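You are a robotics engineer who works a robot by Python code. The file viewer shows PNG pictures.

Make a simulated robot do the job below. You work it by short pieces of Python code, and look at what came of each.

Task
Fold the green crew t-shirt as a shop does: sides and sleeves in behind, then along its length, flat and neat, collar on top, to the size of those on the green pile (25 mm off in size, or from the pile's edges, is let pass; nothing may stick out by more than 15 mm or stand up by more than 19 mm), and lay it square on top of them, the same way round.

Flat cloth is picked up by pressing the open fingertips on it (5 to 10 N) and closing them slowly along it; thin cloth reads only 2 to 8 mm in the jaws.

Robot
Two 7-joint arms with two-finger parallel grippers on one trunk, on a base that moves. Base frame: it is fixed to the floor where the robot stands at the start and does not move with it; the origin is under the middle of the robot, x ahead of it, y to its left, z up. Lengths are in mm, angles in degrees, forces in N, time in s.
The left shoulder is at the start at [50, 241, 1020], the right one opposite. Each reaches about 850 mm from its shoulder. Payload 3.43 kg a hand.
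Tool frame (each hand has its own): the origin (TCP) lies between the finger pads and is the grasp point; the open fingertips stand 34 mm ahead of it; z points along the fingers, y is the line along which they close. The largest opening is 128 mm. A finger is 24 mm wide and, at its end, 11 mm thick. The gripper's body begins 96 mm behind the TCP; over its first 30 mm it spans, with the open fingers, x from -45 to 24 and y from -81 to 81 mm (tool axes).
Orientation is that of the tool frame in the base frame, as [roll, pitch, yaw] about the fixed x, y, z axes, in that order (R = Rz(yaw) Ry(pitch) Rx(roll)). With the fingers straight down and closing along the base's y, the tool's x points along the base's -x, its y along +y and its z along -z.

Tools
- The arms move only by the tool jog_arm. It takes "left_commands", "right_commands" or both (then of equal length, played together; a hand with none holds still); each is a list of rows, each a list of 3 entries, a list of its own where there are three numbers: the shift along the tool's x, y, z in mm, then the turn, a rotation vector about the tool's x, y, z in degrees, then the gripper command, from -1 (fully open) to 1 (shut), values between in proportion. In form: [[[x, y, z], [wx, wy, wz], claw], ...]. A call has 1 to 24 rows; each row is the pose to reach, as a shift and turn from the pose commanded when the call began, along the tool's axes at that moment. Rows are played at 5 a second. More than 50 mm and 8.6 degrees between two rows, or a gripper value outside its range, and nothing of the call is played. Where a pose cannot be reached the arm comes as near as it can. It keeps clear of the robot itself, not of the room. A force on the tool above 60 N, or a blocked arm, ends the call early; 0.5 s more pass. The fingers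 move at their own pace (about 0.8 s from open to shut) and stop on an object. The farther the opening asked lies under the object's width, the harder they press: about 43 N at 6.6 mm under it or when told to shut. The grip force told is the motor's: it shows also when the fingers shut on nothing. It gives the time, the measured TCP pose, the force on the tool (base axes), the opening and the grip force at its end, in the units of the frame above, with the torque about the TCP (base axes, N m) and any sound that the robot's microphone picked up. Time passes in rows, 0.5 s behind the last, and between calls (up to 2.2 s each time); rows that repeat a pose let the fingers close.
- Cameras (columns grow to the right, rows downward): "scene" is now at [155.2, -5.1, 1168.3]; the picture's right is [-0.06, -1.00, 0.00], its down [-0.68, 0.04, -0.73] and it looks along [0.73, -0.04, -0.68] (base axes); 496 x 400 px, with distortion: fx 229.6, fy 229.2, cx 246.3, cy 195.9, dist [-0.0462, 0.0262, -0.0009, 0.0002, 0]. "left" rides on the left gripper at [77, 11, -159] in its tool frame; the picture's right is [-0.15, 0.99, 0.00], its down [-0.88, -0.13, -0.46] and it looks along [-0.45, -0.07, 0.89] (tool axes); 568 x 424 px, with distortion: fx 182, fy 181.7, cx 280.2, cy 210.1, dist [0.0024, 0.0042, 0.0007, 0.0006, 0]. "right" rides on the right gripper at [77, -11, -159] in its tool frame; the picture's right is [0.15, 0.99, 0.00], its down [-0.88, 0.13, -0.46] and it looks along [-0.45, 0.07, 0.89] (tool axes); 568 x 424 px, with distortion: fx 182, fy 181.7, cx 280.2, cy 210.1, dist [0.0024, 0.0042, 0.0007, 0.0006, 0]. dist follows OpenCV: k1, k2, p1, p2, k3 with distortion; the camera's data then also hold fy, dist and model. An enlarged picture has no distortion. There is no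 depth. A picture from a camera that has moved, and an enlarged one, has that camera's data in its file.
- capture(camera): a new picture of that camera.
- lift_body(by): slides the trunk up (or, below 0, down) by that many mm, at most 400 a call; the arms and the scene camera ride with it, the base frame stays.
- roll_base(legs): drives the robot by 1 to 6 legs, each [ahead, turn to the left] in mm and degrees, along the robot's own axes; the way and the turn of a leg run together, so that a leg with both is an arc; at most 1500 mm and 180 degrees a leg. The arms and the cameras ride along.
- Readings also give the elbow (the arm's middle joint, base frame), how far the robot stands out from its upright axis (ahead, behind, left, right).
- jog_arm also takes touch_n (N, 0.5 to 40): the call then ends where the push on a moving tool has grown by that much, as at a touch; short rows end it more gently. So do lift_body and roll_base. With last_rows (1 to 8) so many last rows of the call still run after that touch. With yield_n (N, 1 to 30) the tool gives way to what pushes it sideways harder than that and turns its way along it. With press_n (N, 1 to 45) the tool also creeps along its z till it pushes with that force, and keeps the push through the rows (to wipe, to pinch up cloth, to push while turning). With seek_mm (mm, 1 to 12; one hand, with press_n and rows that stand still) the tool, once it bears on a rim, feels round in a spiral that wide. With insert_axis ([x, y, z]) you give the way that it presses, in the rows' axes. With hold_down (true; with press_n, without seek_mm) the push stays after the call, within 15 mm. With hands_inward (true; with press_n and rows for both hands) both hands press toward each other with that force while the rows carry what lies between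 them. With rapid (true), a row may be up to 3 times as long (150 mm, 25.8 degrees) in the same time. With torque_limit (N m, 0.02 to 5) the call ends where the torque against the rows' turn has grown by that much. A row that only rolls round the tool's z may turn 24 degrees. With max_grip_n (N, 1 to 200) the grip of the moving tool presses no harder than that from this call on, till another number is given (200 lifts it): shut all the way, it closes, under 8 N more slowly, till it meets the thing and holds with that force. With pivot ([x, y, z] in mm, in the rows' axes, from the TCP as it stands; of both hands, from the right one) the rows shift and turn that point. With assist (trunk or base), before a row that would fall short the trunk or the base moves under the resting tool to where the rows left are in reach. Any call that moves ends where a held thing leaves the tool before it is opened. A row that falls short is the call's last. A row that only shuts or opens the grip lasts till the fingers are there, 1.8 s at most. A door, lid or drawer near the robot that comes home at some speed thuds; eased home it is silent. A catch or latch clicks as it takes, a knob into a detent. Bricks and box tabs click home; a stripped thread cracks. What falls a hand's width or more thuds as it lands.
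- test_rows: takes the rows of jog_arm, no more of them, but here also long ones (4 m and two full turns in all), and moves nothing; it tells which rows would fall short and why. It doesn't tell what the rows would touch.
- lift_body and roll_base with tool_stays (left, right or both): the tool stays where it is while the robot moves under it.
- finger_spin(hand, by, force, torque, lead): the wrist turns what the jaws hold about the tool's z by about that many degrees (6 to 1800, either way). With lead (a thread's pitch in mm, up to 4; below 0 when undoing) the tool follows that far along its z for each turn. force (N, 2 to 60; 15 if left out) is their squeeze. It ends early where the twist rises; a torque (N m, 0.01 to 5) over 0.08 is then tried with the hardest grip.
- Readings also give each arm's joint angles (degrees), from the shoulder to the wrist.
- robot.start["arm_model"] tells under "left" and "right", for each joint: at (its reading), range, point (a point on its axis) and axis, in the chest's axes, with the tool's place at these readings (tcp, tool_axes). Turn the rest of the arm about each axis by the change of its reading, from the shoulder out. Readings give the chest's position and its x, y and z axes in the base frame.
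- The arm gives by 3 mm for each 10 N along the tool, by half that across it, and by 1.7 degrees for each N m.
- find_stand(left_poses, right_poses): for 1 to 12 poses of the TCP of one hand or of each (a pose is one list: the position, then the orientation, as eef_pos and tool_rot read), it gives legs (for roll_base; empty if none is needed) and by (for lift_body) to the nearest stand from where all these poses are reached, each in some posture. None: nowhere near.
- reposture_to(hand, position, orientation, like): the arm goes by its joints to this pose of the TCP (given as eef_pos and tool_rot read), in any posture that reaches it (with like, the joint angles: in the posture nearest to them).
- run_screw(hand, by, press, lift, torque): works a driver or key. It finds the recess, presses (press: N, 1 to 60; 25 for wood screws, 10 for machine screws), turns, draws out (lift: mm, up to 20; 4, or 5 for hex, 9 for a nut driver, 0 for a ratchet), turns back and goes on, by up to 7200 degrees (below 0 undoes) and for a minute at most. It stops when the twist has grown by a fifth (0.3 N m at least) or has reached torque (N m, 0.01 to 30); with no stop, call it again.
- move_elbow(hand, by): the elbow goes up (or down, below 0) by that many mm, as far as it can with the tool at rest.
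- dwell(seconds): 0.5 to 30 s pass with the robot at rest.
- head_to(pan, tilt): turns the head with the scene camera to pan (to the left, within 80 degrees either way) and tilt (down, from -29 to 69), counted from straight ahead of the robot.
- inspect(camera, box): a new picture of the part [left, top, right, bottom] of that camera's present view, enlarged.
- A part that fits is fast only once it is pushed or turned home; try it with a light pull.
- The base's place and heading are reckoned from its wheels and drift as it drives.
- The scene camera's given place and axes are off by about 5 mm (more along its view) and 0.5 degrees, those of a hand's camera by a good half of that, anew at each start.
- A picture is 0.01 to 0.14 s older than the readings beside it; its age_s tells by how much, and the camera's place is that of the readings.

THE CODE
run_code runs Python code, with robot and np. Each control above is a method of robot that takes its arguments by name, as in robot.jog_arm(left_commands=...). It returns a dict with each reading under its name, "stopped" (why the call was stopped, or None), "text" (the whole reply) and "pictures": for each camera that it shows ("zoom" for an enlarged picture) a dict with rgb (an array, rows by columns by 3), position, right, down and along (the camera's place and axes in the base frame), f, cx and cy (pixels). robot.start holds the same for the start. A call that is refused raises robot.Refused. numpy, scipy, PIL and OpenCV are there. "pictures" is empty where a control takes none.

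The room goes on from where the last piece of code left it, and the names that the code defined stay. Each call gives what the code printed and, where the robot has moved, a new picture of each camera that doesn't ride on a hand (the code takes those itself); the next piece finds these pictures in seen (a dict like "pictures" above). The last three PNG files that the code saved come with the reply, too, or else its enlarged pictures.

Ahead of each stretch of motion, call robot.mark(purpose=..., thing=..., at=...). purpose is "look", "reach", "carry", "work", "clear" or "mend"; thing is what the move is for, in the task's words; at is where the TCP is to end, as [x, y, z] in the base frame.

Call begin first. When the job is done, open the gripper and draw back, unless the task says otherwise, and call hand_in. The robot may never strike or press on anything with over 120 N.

Request:
begin()

```text
The code runs in /workdir/runs/start0.
time_s: 0.0
left_eef_pos: [496.4, 130.2, 1037.1]
left_tool_rot: [-179.9, 0.0, 180.0]
left_ft_force: [0.0, 0.0, 0.0]
left_wrist_torque: [0.0, 0.0, 0.0]
left_opening: 128.0
left_grip_force: 0.1
left_joint angles: [133.1, 19.1, -114.2, 69.2, -49.8, 98.0, -135.8]
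left_elbow: [274.0, 325.0, 1219.0]
right_eef_pos: [342.8, -146.8, 1064.3]
right_tool_rot: [-180.0, 0.1, -180.0]
right_ft_force: [0.0, 0.0, 0.0]
right_wrist_torque: [0.0, 0.0, 0.0]
right_opening: 128.0
right_grip_force: 0.0
right_joint angles: [148.3, 34.8, -108.6, 101.9, -41.4, 98.1, -117.4]
right_elbow: [195.0, -402.0, 1243.0]
trunk travel left (down, up): [-192.0, 209.0]
robot x, y, heading: [3.1, 1.7, -0.0]
stands out: [540.0, 280.0, 400.0, 470.0]
chest position: [-0.0, 0.0, 1020.4]
chest axes: [[1.0, 0.0, 0.0], [0.0, 1.0, 0.0], [0.0, 0.0, 1.0]]
head pan, tilt: [-3.4, 43.2]
at 0 s; pictures: scene
```

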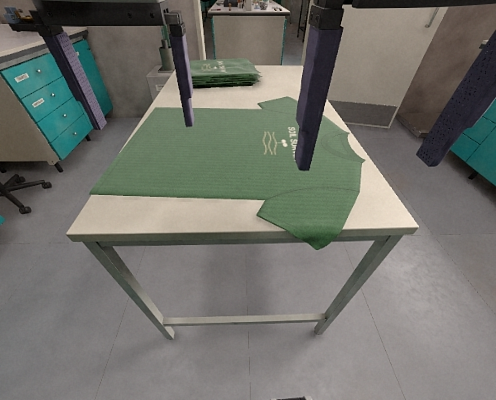

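```python
print(robot.start.keys())
for k,v in robot.start.items():
    if k not in('pictures','text'): print(k,v)
p=robot.start['pictures']['scene']
print({k:v for k,v in p.items() if k!='rgb'})
from PIL import Image
for c in ('left','right'):
    r=robot.capture(camera=c)
    pp=r['pictures'][c]
    print({k:v for k,v in pp.items() if k!='rgb'})
    Image.fromarray(pp['rgb']).resize((1136,848),Image.LANCZOS).save(c+'.png')
r=robot.inspect(camera='scene',box=[60,40,440,280])
print(r['text'])
print({k:v for k,v in r['pictures']['zoom'].items() if k!='rgb'}, r['pictures']['zoom']['rgb'].shape)
Image.fromarray(r['pictures']['zoom']['rgb']).save('z.png')
```

```text
dict_keys(['stopped', 'text', 'time_s', 'left_eef_pos', 'left_tool_rot', 'left_ft_force', 'left_wrist_torque', 'left_opening', 'left_grip_force', 'left_joint angles', 'left_elbow', 'right_eef_pos', 'right_tool_rot', 'right_ft_force', 'right_wrist_torque', 'right_opening', 'right_grip_force', 'right_joint angles', 'right_elbow', 'trunk travel left (down, up)', 'robot x, y, heading', 'stands out', 'chest position', 'chest axes', 'head pan, tilt', 'pictures', 'arm_model'])
stopped None
time_s 0.0
left_eef_pos [496.4, 130.2, 1037.1]
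left_tool_rot [-179.9, 0.0, 180.0]
left_ft_force [0.0, 0.0, 0.0]
left_wrist_torque [0.0, 0.0, 0.0]
left_opening 128.0
left_grip_force 0.1
left_joint angles [133.1, 19.1, -114.2, 69.2, -49.8, 98.0, -135.8]
left_elbow [274.0, 325.0, 1219.0]
right_eef_pos [342.8, -146.8, 1064.3]
right_tool_rot [-180.0, 0.1, -180.0]
right_ft_force [0.0, 0.0, 0.0]
right_wrist_torque [0.0, 0.0, 0.0]
right_opening 128.0
right_grip_force 0.0
right_joint angles [148.3, 34.8, -108.6, 101.9, -41.4, 98.1, -117.4]
right_elbow [195.0, -402.0, 1243.0]
trunk travel left (down, up) [-192.0, 209.0]
robot x, y, heading [3.1, 1.7, -0.0]
stands out [540.0, 280.0, 400.0, 470.0]
chest position [-0.0, 0.0, 1020.4]
chest axes [[1.0, 0.0, 0.0], [0.0, 1.0, 0.0], [0.0, 0.0, 1.0]]
head pan, tilt [-3.4, 43.2]
arm_model {'left': {'at': [133.08, 19.1, -114.21, 69.21, -49.83, 97.95, -135.82], 'range': [[-66.0, 170.0], [-23.0, 147.0], [-147.0, 147.0], [2.0, 144.0], [-164.0, 164.0], [-115.0, 115.0], [-172.0, 172.0]], 'point': [[50.0, 176.8, 0.0], [50.0, 241.2, 0.0], [114.2, 271.6, 60.0], [273.9, 325.4, 198.1], [351.5, 271.4, 224.3], [496.5, 130.7, 252.7], [496.5, 130.6, 197.7]], 'axis': [[0.0, -1.0, 0.0], [-0.683, 0.0, 0.7305], [-0.6902, -0.3272, -0.6454], [0.5248, 0.3875, -0.7579], [-0.7106, 0.6896, -0.1395], [0.6966, 0.7175, -0.0018], [0.0004, 0.0022, 1.0]], 'slides': [False, False, False, False, False, False, False], 'tcp': [496.4, 130.2, 16.7], 'tool_axes': [[-1.0, -0.0005, 0.0004], [-0.0005, 1.0, -0.0022], [-0.0004, -0.0022, -1.0]]}, 'right': {'at': [148.28, 34.78, -108.62, 101.86, -41.41, 98.13, -117.41], 'range': [[-66.0, 170.0], [-23.0, 147.0], [-147.0, 147.0], [2.0, 144.0], [-164.0, 164.0], [-115.0, 115.0], [-172.0, 172.0]], 'point': [[50.0, -176.7, 0.0], [50.0, -241.1, 0.0], [90.2, -294.2, 65.0], [195.0, -402.4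, 222.4], [249.4, -326.0, 250.9], [342.3, -146.7, 279.9], [342.4, -146.7, 224.9]], 'axis': [[0.0, -1.0, 0.0], [0.8506, 0.0, -0.5258], [0.4318, -0.5705, 0.6986], [-0.7103, 0.2622, 0.6532], [0.4552, 0.879, 0.1421], [-0.8879, 0.4601, -0.002], [0.0021, -0.0004, -1.0]], 'slides': [False, False, False, False, False, False, False], 'tcp': [342.8, -146.8, 43.9], 'tool_axes': [[-1.0, -0.0002, -0.0021], [-0.0002, 1.0, -0.0004], [0.0021, -0.0004, -1.0]]}}
{'position': array([ 155.2,   -5.1, 1168.3]), 'right': array([-0.06  , -0.9982,  0.    ]), 'down': array([-0.6834,  0.0411, -0.7289]), 'along': array([ 0.7276, -0.0438, -0.6846]), 'f': 229.6, 'cx': 246.3, 'cy': 195.9, 'fy': 229.2, 'dist': array([-0.0462,  0.0262, -0.0009,  0.0002,  0.    ]), 'model': 'radial', 'age_s': 0.043}
{'position': array([ 419.3,  142.7, 1197. ]), 'right': array([ 1.459e-01,  9.893e-01, -4.000e-04]), 'down': array([ 0.8803, -0.1296,  0.4564]), 'along': array([ 0.4515, -0.0669, -0.8898]), 'f': 182.0, 'cx': 280.2, 'cy': 210.1, 'fy': 181.7, 'dist': array([0.0024, 0.0042, 0.0007, 0.0006, 0.    ]), 'model': 'radial', 'age_s': 0.017}
{'position': array([ 265.4, -158.5, 1222.9]), 'right': array([-1.464e-01,  9.892e-01,  7.000e-04]), 'down': array([0.8789, 0.1298, 0.4589]), 'along': array([ 0.4539,  0.0678, -0.8885]), 'f': 182.0, 'cx': 280.2, 'cy': 210.1, 'fy': 181.7, 'dist': array([0.0024, 0.0042, 0.0007, 0.0006, 0.    ]), 'model': 'radial', 'age_s': 0.02}
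1.28 times; it has an f, cx and cy of its own
{'position': array([ 155.2,   -5.1, 1168.3]), 'right': array([-0.06  , -0.9982,  0.    ]), 'down': array([-0.6834,  0.0411, -0.7289]), 'along': array([ 0.7276, -0.0438, -0.6846]), 'f': 293.3, 'cx': 243.2, 'cy': 243.3, 'age_s': 0.043} (394, 496, 3)
at 0 s; pictures: left.png, right.png, z.png
```

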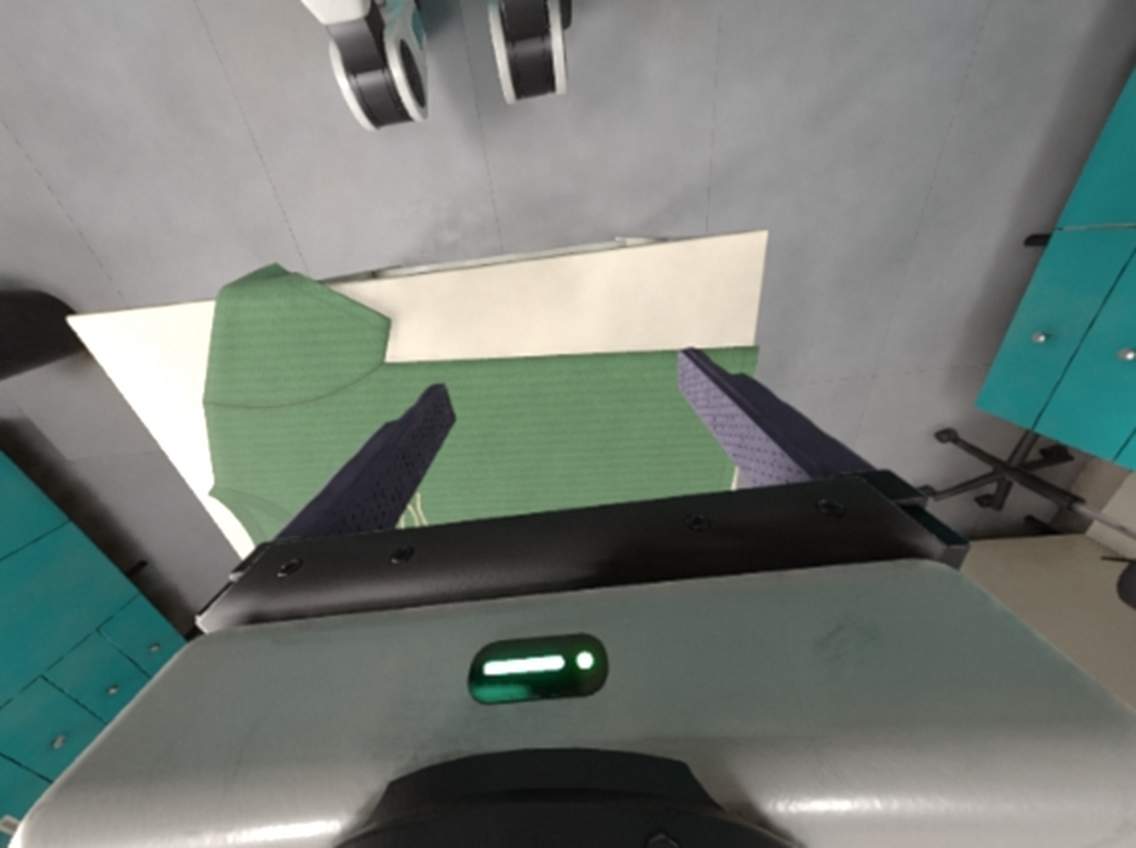

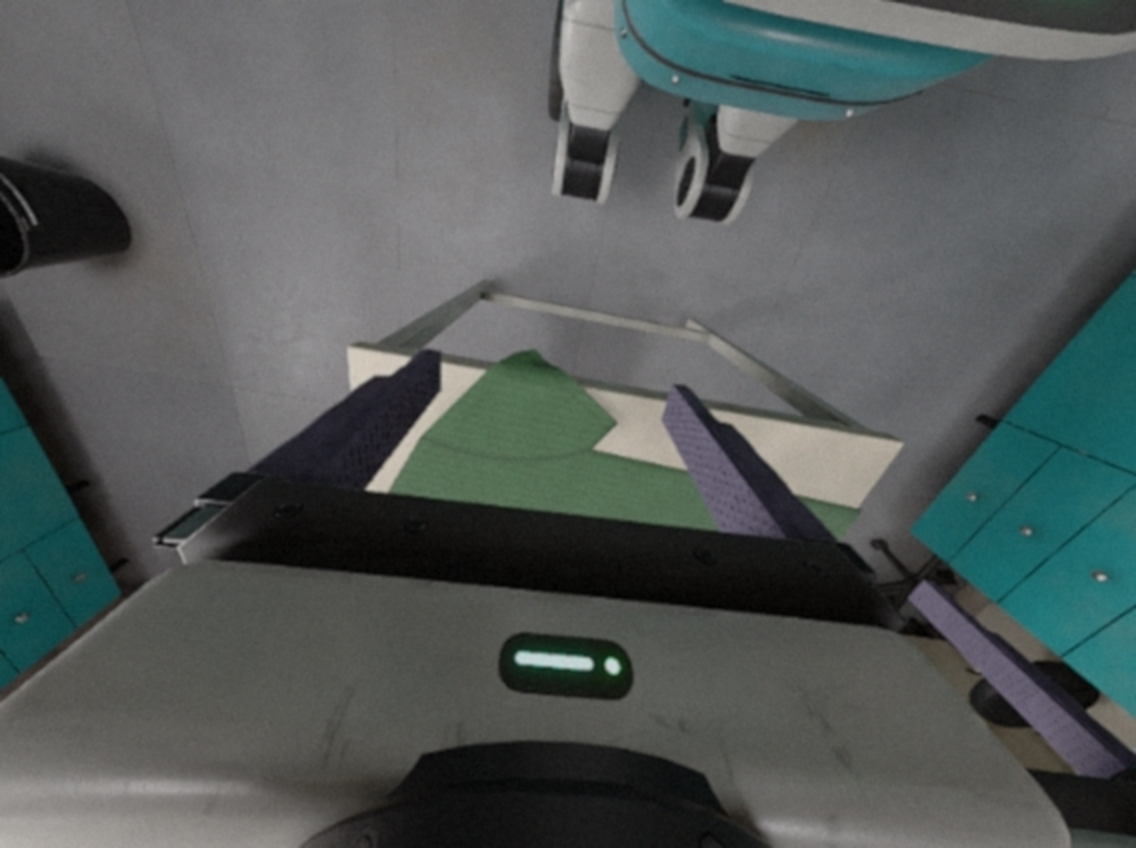

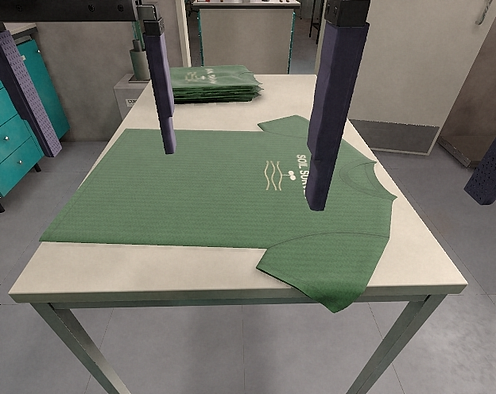

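```python
def zoom(cam,box,name,s=2):
    r=robot.inspect(camera=cam,box=box)
    p=r['pictures']['zoom']
    im=Image.fromarray(p['rgb']); 
    im.resize((im.width*s,im.height*s),Image.LANCZOS).save(name+'.png')
    print(name,r['text'],{k:(np.round(v,4).tolist() if hasattr(v,'shape') else v) for k,v in p.items() if k!='rgb'},p['rgb'].shape)
    return p
zp=zoom('scene',[170,40,280,110],'pile')
zc=zoom('scene',[235,80,385,200],'col')
za=zoom('scene',[60,90,430,270],'all',3)
```

```text
pile 4.43 times; it has an f, cx and cy of its own {'position': [155.2, -5.1, 1168.3], 'right': [-0.06, -0.9982, 0.0], 'down': [-0.6834, 0.0411, -0.7289], 'along': [0.7276, -0.0438, -0.6846], 'f': 1017.6, 'cx': 344.2, 'cy': 740.7, 'age_s': 0.043} (394, 496, 3)
col 3.22 times; it has an f, cx and cy of its own {'position': [155.2, -5.1, 1168.3], 'right': [-0.06, -0.9982, 0.0], 'down': [-0.6834, 0.0411, -0.7289], 'along': [0.7276, -0.0438, -0.6846], 'f': 739.9, 'cx': 38.8, 'cy': 380.4, 'age_s': 0.043} (394, 496, 3)
all 1.31 times; it has an f, cx and cy of its own {'position': [155.2, -5.1, 1168.3], 'right': [-0.06, -0.9982, 0.0], 'down': [-0.6834, 0.0411, -0.7289], 'along': [0.7276, -0.0438, -0.6846], 'f': 301.3, 'cx': 249.7, 'cy': 218.1, 'age_s': 0.043} (394, 496, 3)
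at 0 s; pictures: pile.png, col.png, all.png
```

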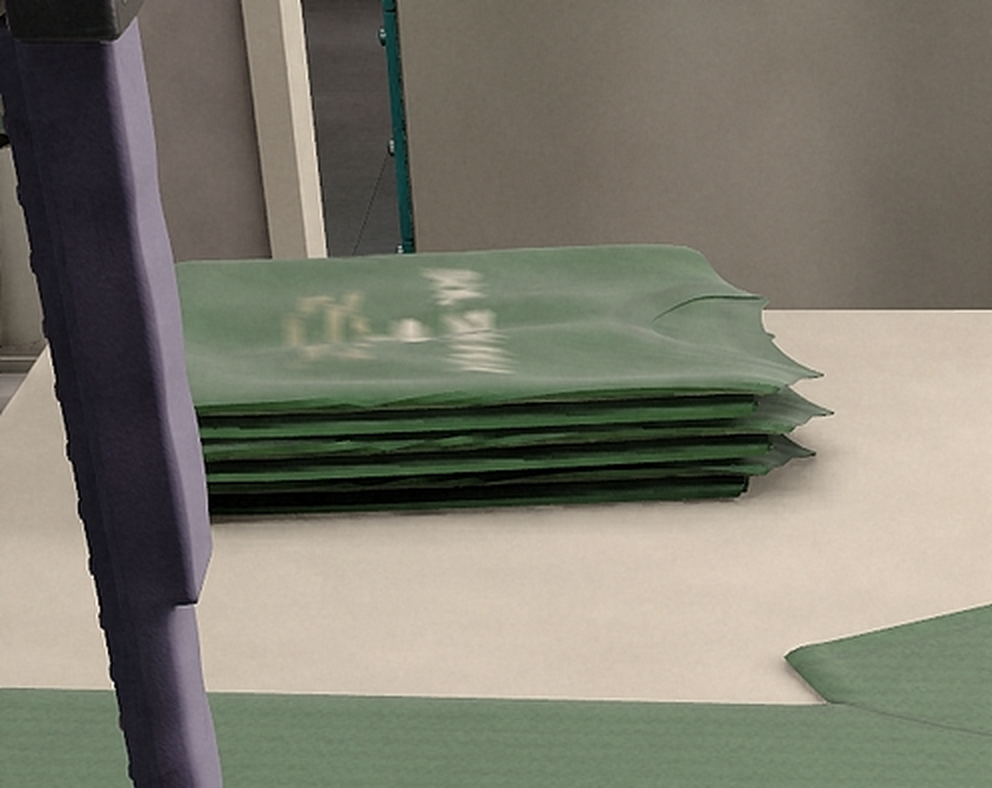

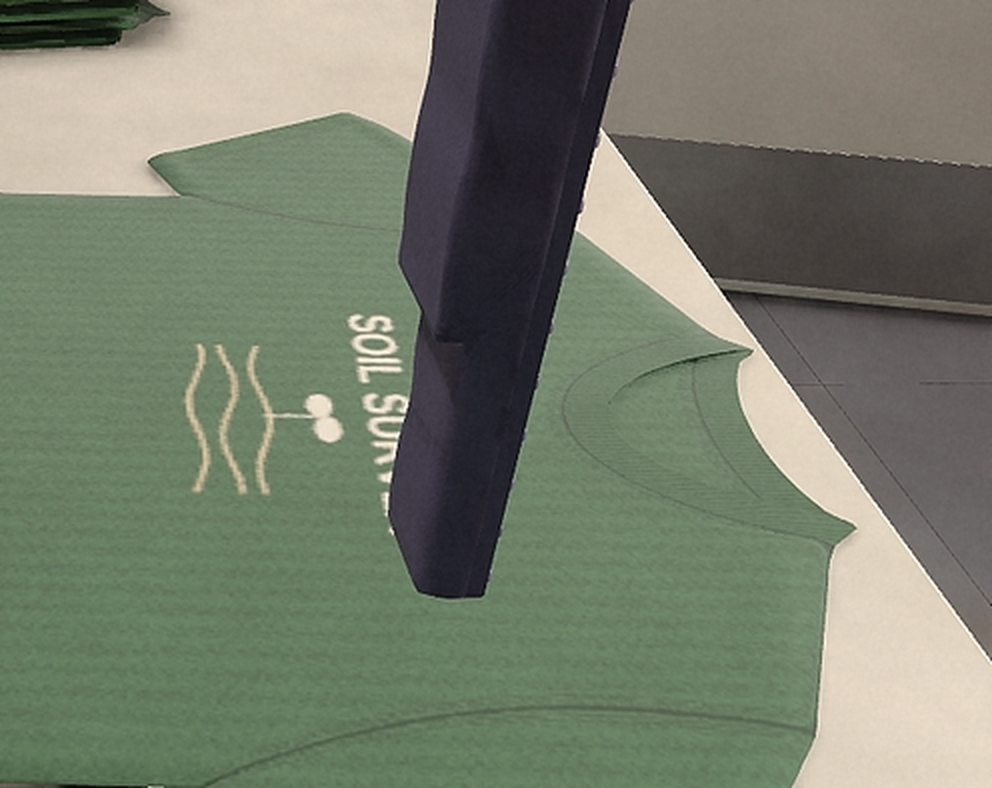

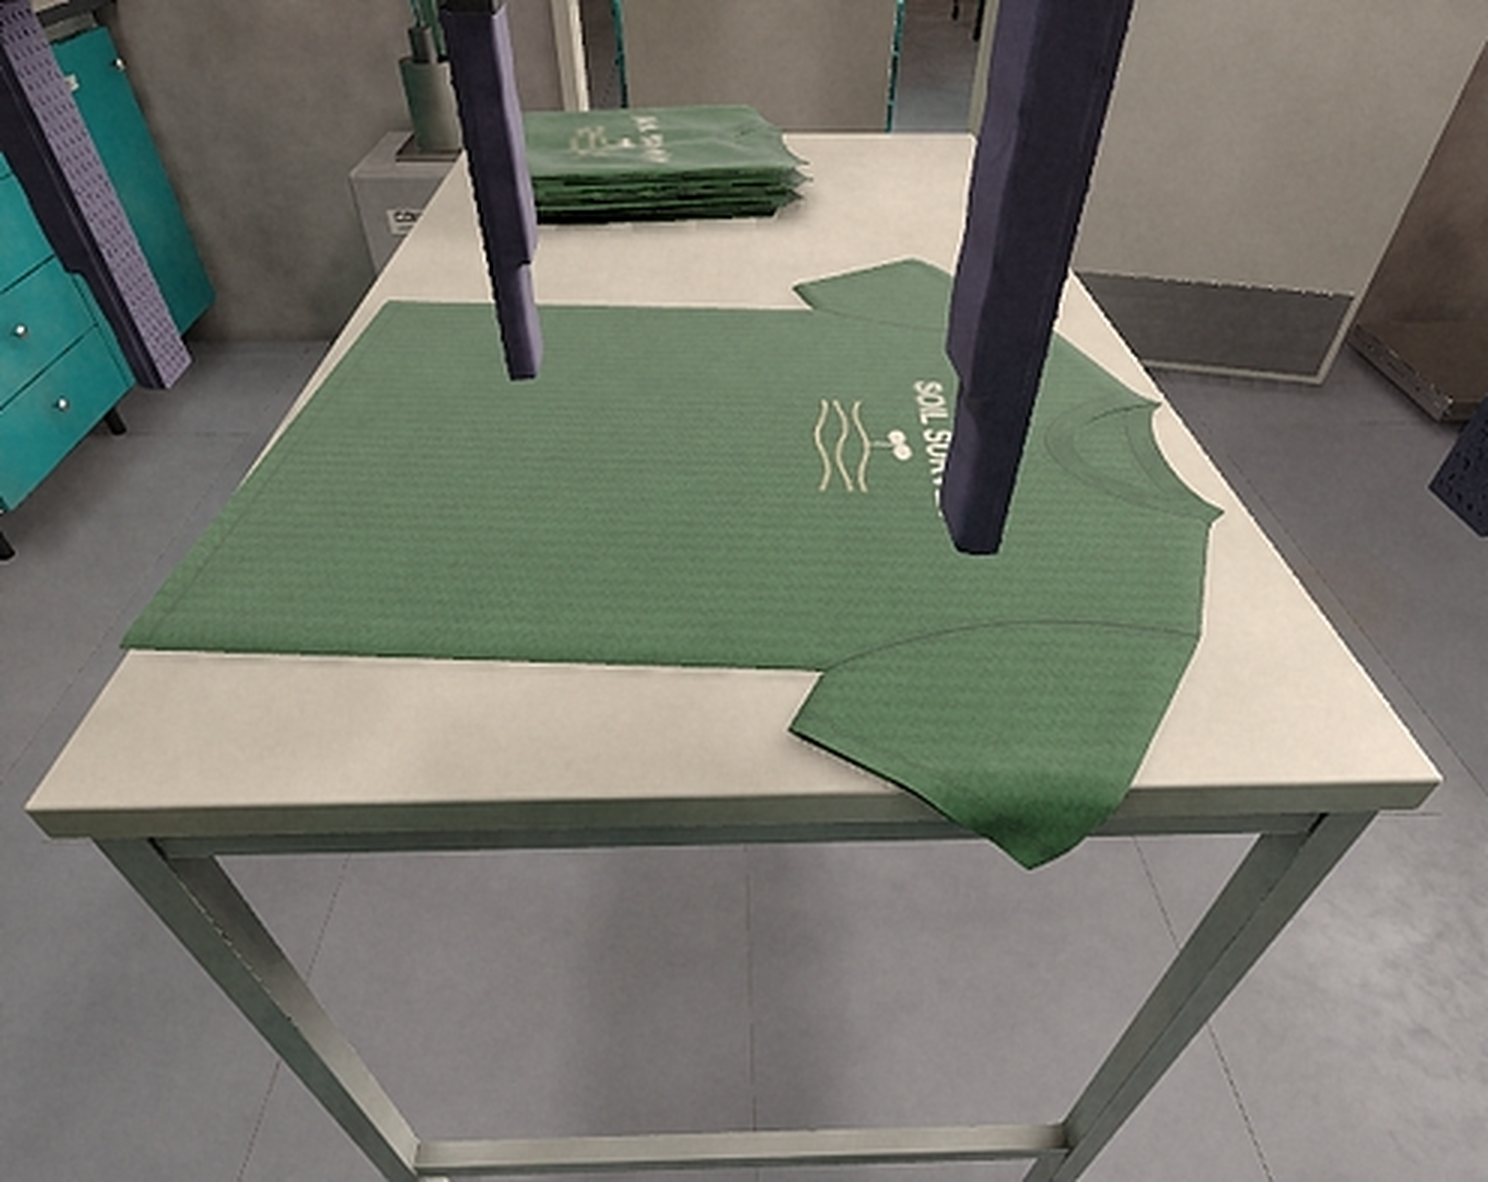

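```python
import cv2
def K(p): return np.array([[p['f'],0,p['cx']],[0,p.get('fy',p['f']),p['cy']],[0,0,1.]])
def Rc(p): return np.array([p['right'],p['down'],p['along']])
def ray(p,u,v):
    d=p.get('dist')
    if d is None: x,y=(u-p['cx'])/p['f'],(v-p['cy'])/p.get('fy',p['f'])
    else: x,y=cv2.undistortPoints(np.array([[[u,v]]],float),K(p),np.array(d,float))[0,0]
    r=Rc(p).T@np.array([x,y,1.]); return np.array(p['position'],float),r/np.linalg.norm(r)
def hit(p,u,v,z):
    o,r=ray(p,u,v); return o+r*(z-o[2])/r[2]
def proj(p,P):
    P=np.atleast_2d(P).astype(float); c=(P-p['position'])@Rc(p).T
    d=p.get('dist'); d=np.zeros(5) if d is None else np.array(d,float)
    return cv2.projectPoints(c,np.zeros(3),np.zeros(3),K(p),d)[0][:,0]
def tri(obs):
    A=np.zeros((3,3));b=np.zeros(3)
    rs=[ray(*o) for o in obs]
    for o,r in rs:
        M=np.eye(3)-np.outer(r,r);A+=M;b+=M@o
    P=np.linalg.solve(A,b)
    return P,[np.linalg.norm(np.cross(P-o,r)) for o,r in rs]
L0=robot.capture(camera='left')['pictures']['left'];R0=robot.capture(camera='right')['pictures']['right'];S0=robot.start['pictures']['scene']
def up(x,s): return (x+0.5)/s-0.5
print(tri([(za,up(25,3),up(808,3)),(L0,up(767,2),up(230,2)),(R0,up(903,2),up(443,2))]))
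print(tri([(za,up(1441,3),up(778,3)),(L0,up(67,2),up(318,2)),(R0,up(349,2),up(347,2))]))
print(tri([(za,up(822,3),up(672,3)),(L0,up(386,2),up(362,2)),(R0,up(594,2),up(449,2))]))
print(tri([(za,up(790,3),up(730,3)),(L0,up(391,2),up(320,2)),(R0,up(617,2),up(424,2))]))
print(tri([(za,up(120,3),up(646,3)),(L0,up(758,2),up(346,2)),(R0,up(860,2),up(510,2))]))
print(tri([(za,up(1030,3),up(868,3)),(L0,up(276,2),up(264,2)),(R0,up(535,2),up(350,2))]))
```

```text
(array([446.72772587, 333.73059237, 805.83447838]), [np.float64(3.9525483587548678), np.float64(3.3165077767780735), np.float64(5.183703414885292)])
(array([ 424.08502268, -382.03397041,  803.38943551]), [np.float64(6.610123744739412), np.float64(1.0103720593128362), np.float64(6.538837468126552)])
(array([518.44144898, -71.44711118, 804.58961295]), [np.float64(5.694035008146405), np.float64(2.2011907144455725), np.float64(5.228833459210663)])
(array([475.16242681, -49.06427568, 805.2646725 ]), [np.float64(5.3547781236838645), np.float64(2.597734864376977), np.float64(4.971200516907411)])
(array([560.21244781, 334.96854123, 809.00810632]), [np.float64(5.015516089403748), np.float64(4.088045844674067), np.float64(6.182404514342955)])
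(array([ 404.46053108, -167.07804929,  770.30165845]), [np.float64(5.724740649485513), np.float64(2.1076771955656266), np.float64(5.396197298781371)])
at 0 s; pictures: none, as the robot has not moved
```

```python
ZT=803
def topview(p,z,x0,x1,y0,y1,s=1.0,name='top',grid=50,pts=[]):
    # image up = +x, image right = -y
    H=int((x1-x0)*s);W=int((y1-y0)*s)
    xs=x1-(np.arange(H)+.5)/s; ys=y1-(np.arange(W)+.5)/s
    X,Y=np.meshgrid(xs,ys,indexing='ij')
    P=np.stack([X,Y,np.full_like(X,z)],-1).reshape(-1,3)
    c=(P-p['position'])@Rc(p).T
    x=c[:,0]/c[:,2];y=c[:,1]/c[:,2]
    d=p.get('dist')
    if d is not None:
        r2=x*x+y*y;k=1+d[0]*r2+d[1]*r2*r2
        x,y=x*k+2*d[2]*x*y+d[3]*(r2+2*x*x),y*k+d[2]*(r2+2*y*y)+2*d[3]*x*y
    u=p['f']*x+p['cx'];v=p.get('fy',p['f'])*y+p['cy']
    u[c[:,2]<=0]=-100
    im=cv2.remap(np.ascontiguousarray(p['rgb']),u.reshape(H,W).astype(np.float32),v.reshape(H,W).astype(np.float32),cv2.INTER_CUBIC)
    raw=im.copy()
    if grid:
        ov=im.copy()
        for x in range(int(np.ceil(x0/grid))*grid,int(x1),grid):
            r=int((x1-x)*s);cv2.line(ov,(0,r),(W,r),(255,255,0) if x%100==0 else (0,200,255),1)
        for y in range(int(np.ceil(y0/grid))*grid,int(y1),grid):
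            cc=int((y1-y)*s);cv2.line(ov,(cc,0),(cc,H),(255,255,0) if y%100==0 else (0,200,255),1)
        im=cv2.addWeighted(ov,.3,im,.7,0)
        for x in range(int(np.ceil(x0/100))*100,int(x1),100): cv2.putText(im,str(x),(2,int((x1-x)*s)-2),0,.45,(255,0,0),1)
        for y in range(int(np.ceil(y0/100))*100,int(y1),100): cv2.putText(im,str(y),(int((y1-y)*s)+2,12),0,.45,(255,0,0),1)
    for q in pts: cv2.circle(im,(int((y1-q[1])*s),int((x1-q[0])*s)),4,(255,0,255),-1)
    if name: Image.fromarray(im).save(name+'.png')
    return raw
topview(za,ZT,350,1750,-500,500,1.0);
for n,uv in dict(tNL=(25,808),tNR=(1441,778),tFR=(975,135),hemN=(120,646),hemF=(386,301),pitN=(822,672),pitF=(812,309),slN=(790,730),slF=(793,288),slF2=(912,260),shN=(1200,636),colN=(1223,513),colF=(1160,404),neckN=(1209,524)).items():
    print(n,hit(za,up(uv[0],3),up(uv[1],3),ZT).round())
for n,uv in dict(pb1=(212,518),pb2=(745,497),tFR=(990,311)).items():
    print(n,hit(zp,up(uv[0],2),up(uv[1],2),ZT).round())
```

```text
tNL [454. 340. 803.]
tNR [ 430. -379.  803.]
tFR [1680. -440.  803.]
hemN [574. 346. 803.]
hemF [1089.  308.  803.]
pitN [527. -69. 803.]
pitF [1043. -120.  803.]
slN [483. -47. 803.]
slF [1098. -107.  803.]
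slF2 [1169. -245.  803.]
shN [ 544. -301.  803.]
colN [ 670. -372.  803.]
colF [ 830. -390.  803.]
neckN [ 658. -356.  803.]
pb1 [1302.  179.  803.]
pb2 [1318. -105.  803.]
tFR [1687. -301.  803.]
at 0 s; pictures: top.png
```

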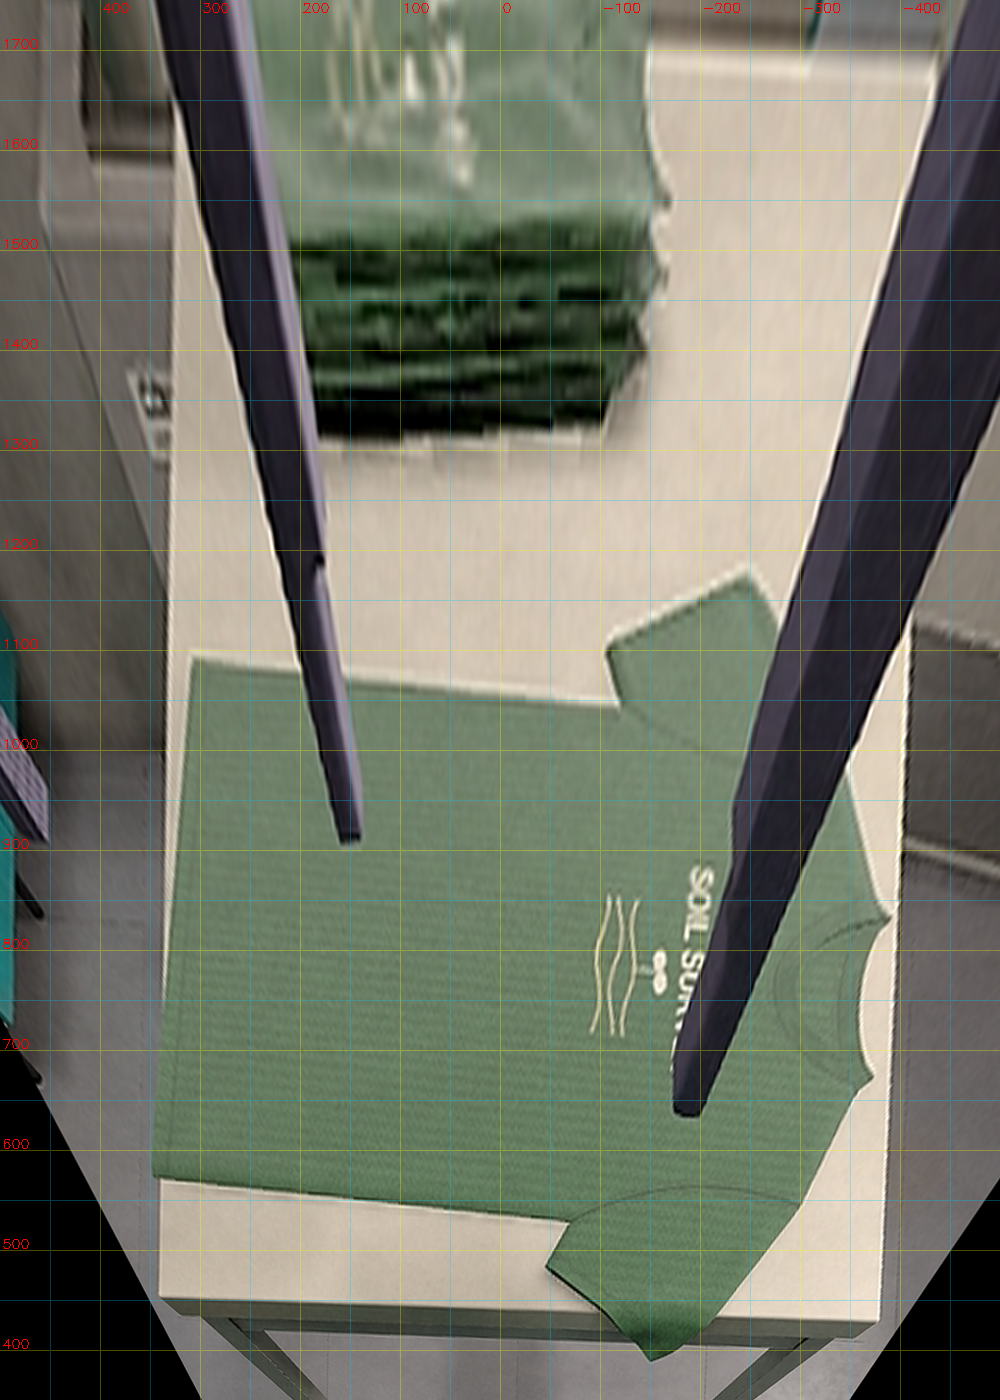

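```python
for z in (850,856,862):
  print(z,[ (n,hit(zp,up(uv[0],2),up(uv[1],2),z).round()[:2].tolist()) for n,uv in dict(nearR=(780,386),nearL=(200,405),farR=(690,245),farL=(180,262),colN=(823,375),colF=(767,298)).items()])
# base front
print('wheel',tri([(L0,up(385,2),up(125,2)),(R0,up(582,2),up(202,2))]))
print('wheel',tri([(L0,up(535,2),up(100,2)),(R0,up(715,2),up(220,2))]))
print('bar',tri([(S0,165,322),(R0,up(700,2),up(335,2))]), tri([(S0,324,317),(R0,up(490,2),up(296,2))]))
print('feet',hit(S0,170,339,0),hit(S0,317,334,0))
Image.fromarray(S0['rgb']).resize((1488,1200),Image.LANCZOS).save('s.png')
topview(S0,0,-200,4000,-2500,2500,0.25,'floor',500);
z1=zoom('scene',[100,0,240,112],'leftfar')
```

```text
850 [('nearR', [1346.0, -126.0]), ('nearL', [1330.0, 180.0]), ('farR', [1661.0, -96.0]), ('farL', [1636.0, 228.0]), ('colN', [1365.0, -151.0]), ('colF', [1527.0, -135.0])]
856 [('nearR', [1324.0, -123.0]), ('nearL', [1308.0, 177.0]), ('farR', [1633.0, -95.0]), ('farL', [1608.0, 223.0]), ('colN', [1342.0, -148.0]), ('colF', [1501.0, -132.0])]
862 [('nearR', [1301.0, -121.0]), ('nearL', [1286.0, 173.0]), ('farR', [1604.0, -93.0]), ('farL', [1580.0, 219.0]), ('colN', [1319.0, -145.0]), ('colF', [1475.0, -130.0])]
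wheel (array([ 210.44745752, -127.47990078,  417.25378624]), [np.float64(3.0210899065168535), np.float64(3.021089906516869)])
wheel (array([207.38591973, 132.04111242, 409.66829915]), [np.float64(8.919799193143305), np.float64(8.919799193143275)])
bar (array([472.04931671, 284.00824094, 193.11346497]), [np.float64(15.287114886302641), np.float64(15.287114886302707)]) (array([ 431.27716678, -307.92869663,  283.27399826]), [np.float64(4.610819420611688), np.float64(4.6108194206116675)])
feet [473.5991984  320.76431137   0.        ] [ 454.19236175 -346.99320193    0.        ]
leftfar 3.42 times; it has an f, cx and cy of its own {'position': [155.2, -5.1, 1168.3], 'right': [-0.06, -0.9982, 0.0], 'down': [-0.6834, 0.0411, -0.7289], 'along': [0.7276, -0.0438, -0.6846], 'f': 784.3, 'cx': 513.5, 'cy': 682.5, 'age_s': 0.043} (394, 496, 3)
at 0 s; pictures: s.png, floor.png, leftfar.png
```

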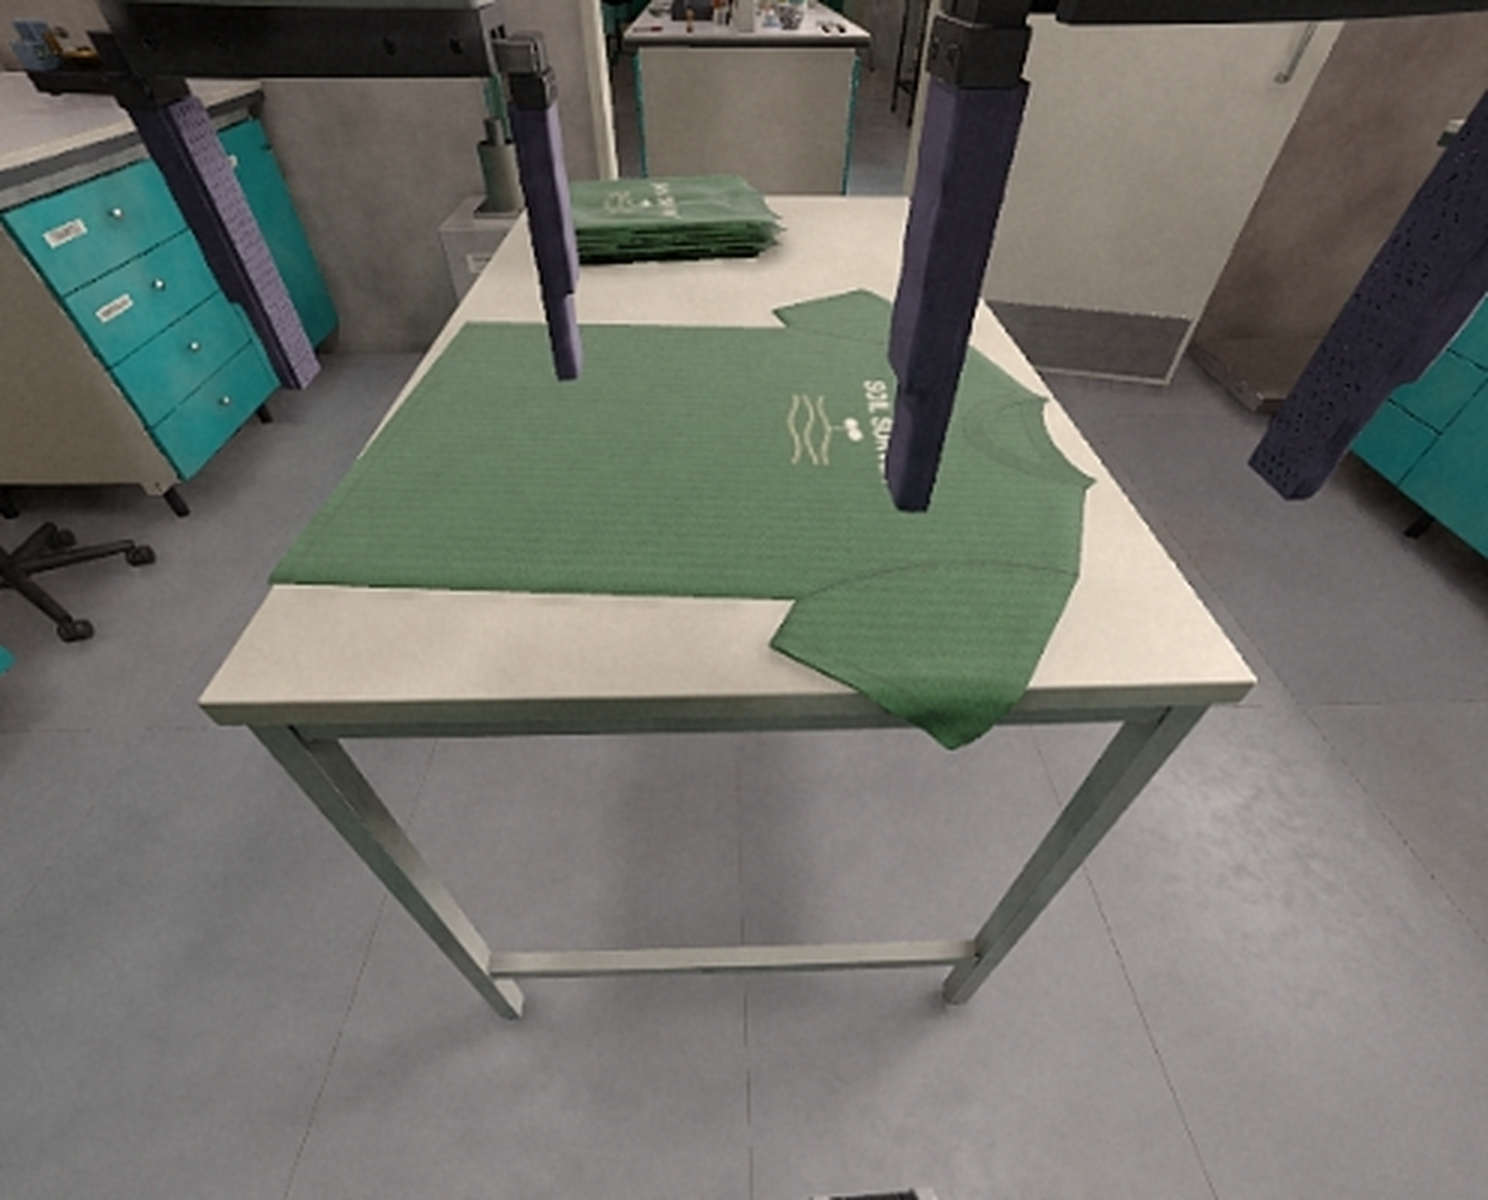

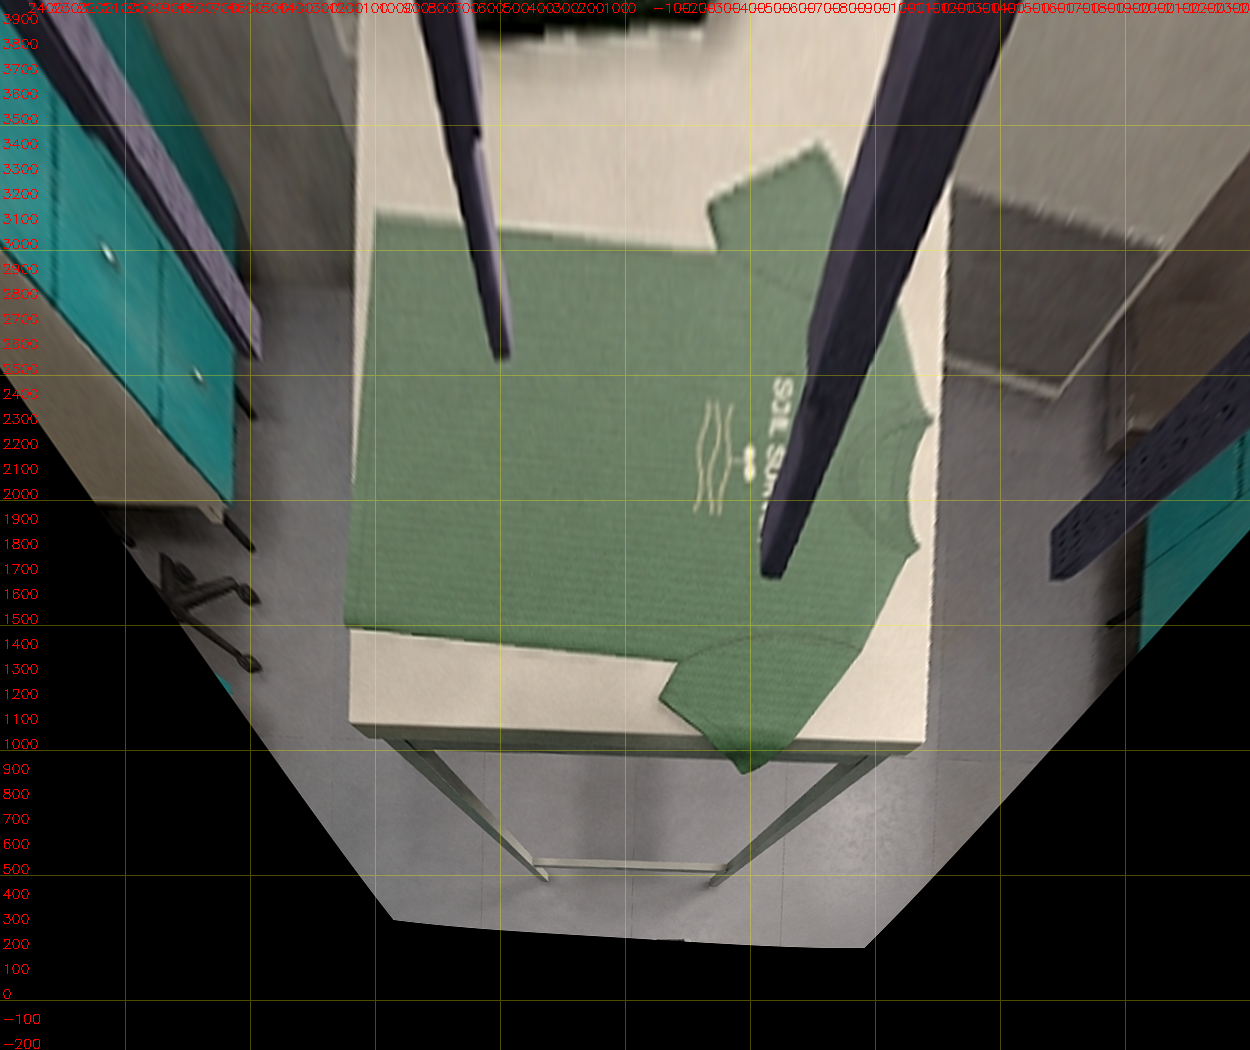

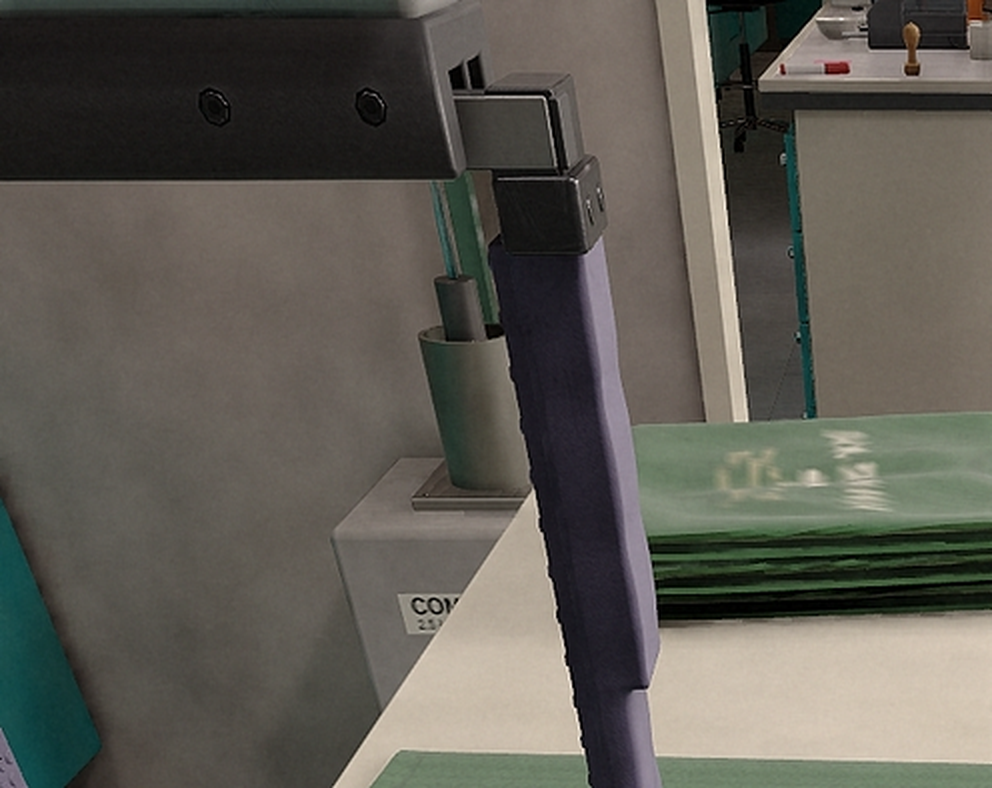

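```python
def brief(r):
    print({k:r[k] for k in r if k not in('pictures','text','arm_model','chest axes')})
zpile0=zp; zall0=za; zcol0=zc
robot.mark(purpose='reach',thing='green crew t-shirt',at=[676,130,1227])
r=robot.lift_body(by=190); brief(r)
S1=robot.capture(camera='scene')['pictures']['scene']
zp1=zoom('scene',[175,85,275,165],'pile1')
r=robot.roll_base(legs=[[180,0]]); brief(r)
r=robot.head_to(pan=0,tilt=55); brief(r)
```

```text
{'stopped': None, 'time_s': 2.9, 'left_eef_pos': [496.4, 130.2, 1226.9], 'left_tool_rot': [-179.9, -0.1, 180.0], 'left_ft_force': [-1.2, -1.6, 0.3], 'left_wrist_torque': [0.26, -0.22, -0.04], 'left_opening': 128.0, 'left_grip_force': 0.0, 'left_joint angles': [132.9, 19.2, -114.0, 69.3, -50.0, 98.0, -135.7], 'left_elbow': [274.0, 326.1, 1408.0], 'right_eef_pos': [342.7, -146.8, 1253.9], 'right_tool_rot': [-180.0, 0.1, -180.0], 'right_ft_force': [-0.9, 0.9, 0.7], 'right_wrist_torque': [-0.1, -0.07, -0.04], 'right_opening': 128.0, 'right_grip_force': 0.1, 'right_joint angles': [148.2, 34.8, -108.6, 102.0, -41.5, 98.1, -117.3], 'right_elbow': [194.9, -403.0, 1433.0], 'trunk travel left (down, up)': [-382.0, 19.0], 'robot x, y, heading': [3.1, 1.7, -0.0], 'stands out': [540.0, 280.0, 400.0, 470.0], 'chest position': [0.1, 0.0, 1210.5], 'head pan, tilt': [-3.4, 43.2]}
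pile1 4.85 times; it has an f, cx and cy of its own {'position': [155.2, -5.1, 1358.4], 'right': [-0.06, -0.9982, 0.0], 'down': [-0.6835, 0.0411, -0.7288], 'along': [0.7275, -0.0438, -0.6847], 'f': 1112.7, 'cx': 352.7, 'cy': 544.3, 'age_s': 0.032} (394, 496, 3)
{'stopped': "stopped in leg 1: the robot was blocked (the scanner: something stands in the base's way); the commanded pose is now the measured one", 'time_s': 8.7, 'left_eef_pos': [648.9, 133.0, 1227.3], 'left_tool_rot': [-179.9, 0.0, -179.7], 'left_ft_force': [-2.9, 0.3, 1.4], 'left_wrist_torque': [0.01, -0.56, -0.06], 'left_opening': 128.0, 'left_grip_force': 0.0, 'left_joint angles': [133.0, 19.2, -114.0, 69.2, -50.0, 98.0, -135.8], 'left_elbow': [426.0, 327.0, 1408.0], 'right_eef_pos': [496.4, -144.7, 1254.3], 'right_tool_rot': [180.0, 0.1, -179.8], 'right_ft_force': [-0.7, 0.5, 1.0], 'right_wrist_torque': [-0.01, -0.02, -0.07], 'right_opening': 128.0, 'right_grip_force': 0.0, 'right_joint angles': [148.2, 34.8, -108.5, 101.9, -41.5, 98.1, -117.4], 'right_elbow': [350.0, -401.0, 1433.0], 'trunk travel left (down, up)': [-382.0, 19.0], 'robot x, y, heading': [151.9, 5.4, 0.1], 'stands out': [540.0, 280.0, 400.0, 470.0], 'chest position': [153.0, 0.7, 1210.6], 'head pan, tilt': [-3.4, 43.2], 'stops so far': 1, 'stopped in leg 1': "the robot was blocked (the scanner: something stands in the base's way); the commanded pose is now the measured one"}
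{'stopped': None, 'time_s': 9.8, 'left_eef_pos': [649.0, 133.0, 1227.3], 'left_tool_rot': [-179.9, 0.0, -179.7], 'left_ft_force': [-3.0, 0.3, 1.2], 'left_wrist_torque': [0.01, -0.57, -0.08], 'left_opening': 128.0, 'left_grip_force': 0.1, 'left_joint angles': [133.0, 19.1, -114.0, 69.2, -50.0, 98.0, -135.8], 'left_elbow': [426.0, 327.0, 1408.0], 'right_eef_pos': [496.4, -144.8, 1254.3], 'right_tool_rot': [180.0, 0.1, -179.8], 'right_ft_force': [-0.7, 0.4, 0.9], 'right_wrist_torque': [-0.03, -0.03, -0.07], 'right_opening': 128.0, 'right_grip_force': 0.1, 'right_joint angles': [148.2, 34.8, -108.5, 101.9, -41.5, 98.1, -117.4], 'right_elbow': [350.0, -401.0, 1433.0], 'trunk travel left (down, up)': [-382.0, 19.0], 'robot x, y, heading': [151.9, 5.4, 0.1], 'stands out': [540.0, 280.0, 400.0, 470.0], 'chest position': [153.0, 0.7, 1210.6], 'head pan, tilt': [-0.1, 54.9], 'stops so far': 1}
at 10 s; pictures: scene, pile1.png
```

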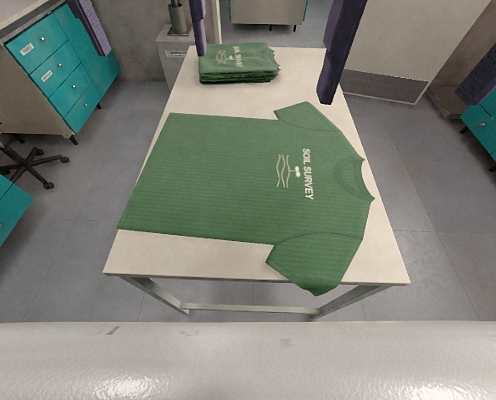

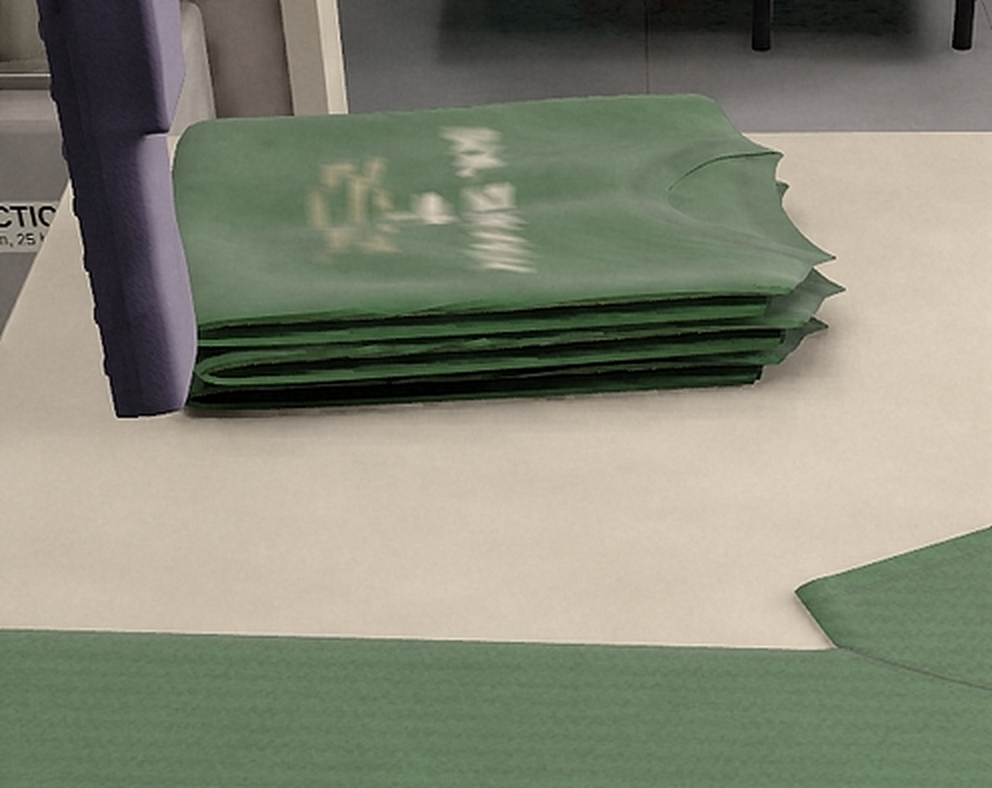

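```python
S2=seen['scene']
zp2=zoom('scene',[185,25,290,105],'pile2')
za2=zoom('scene',[95,30,425,310],'all2',3)
L2=robot.capture(camera='left')['pictures']['left'];R2=robot.capture(camera='right')['pictures']['right']
topview(za2,ZT,350,1750,-500,500,1.0);
```

```text
pile2 4.64 times; it has an f, cx and cy of its own {'position': [297.2, 1.2, 1342.1], 'right': [0.0029, -1.0, 0.0], 'down': [-0.8181, -0.0024, -0.575], 'along': [0.575, 0.0017, -0.8182], 'f': 1065.5, 'cx': 289.5, 'cy': 813.7, 'age_s': 0.023} (394, 496, 3)
all2 1.38 times; it has an f, cx and cy of its own {'position': [297.2, 1.2, 1342.1], 'right': [0.0029, -1.0, 0.0], 'down': [-0.8181, -0.0024, -0.575], 'along': [0.575, 0.0017, -0.8182], 'f': 316.4, 'cx': 228.7, 'cy': 233.0, 'age_s': 0.023} (394, 496, 3)
at 10 s; pictures: pile2.png, all2.png, top.png
```

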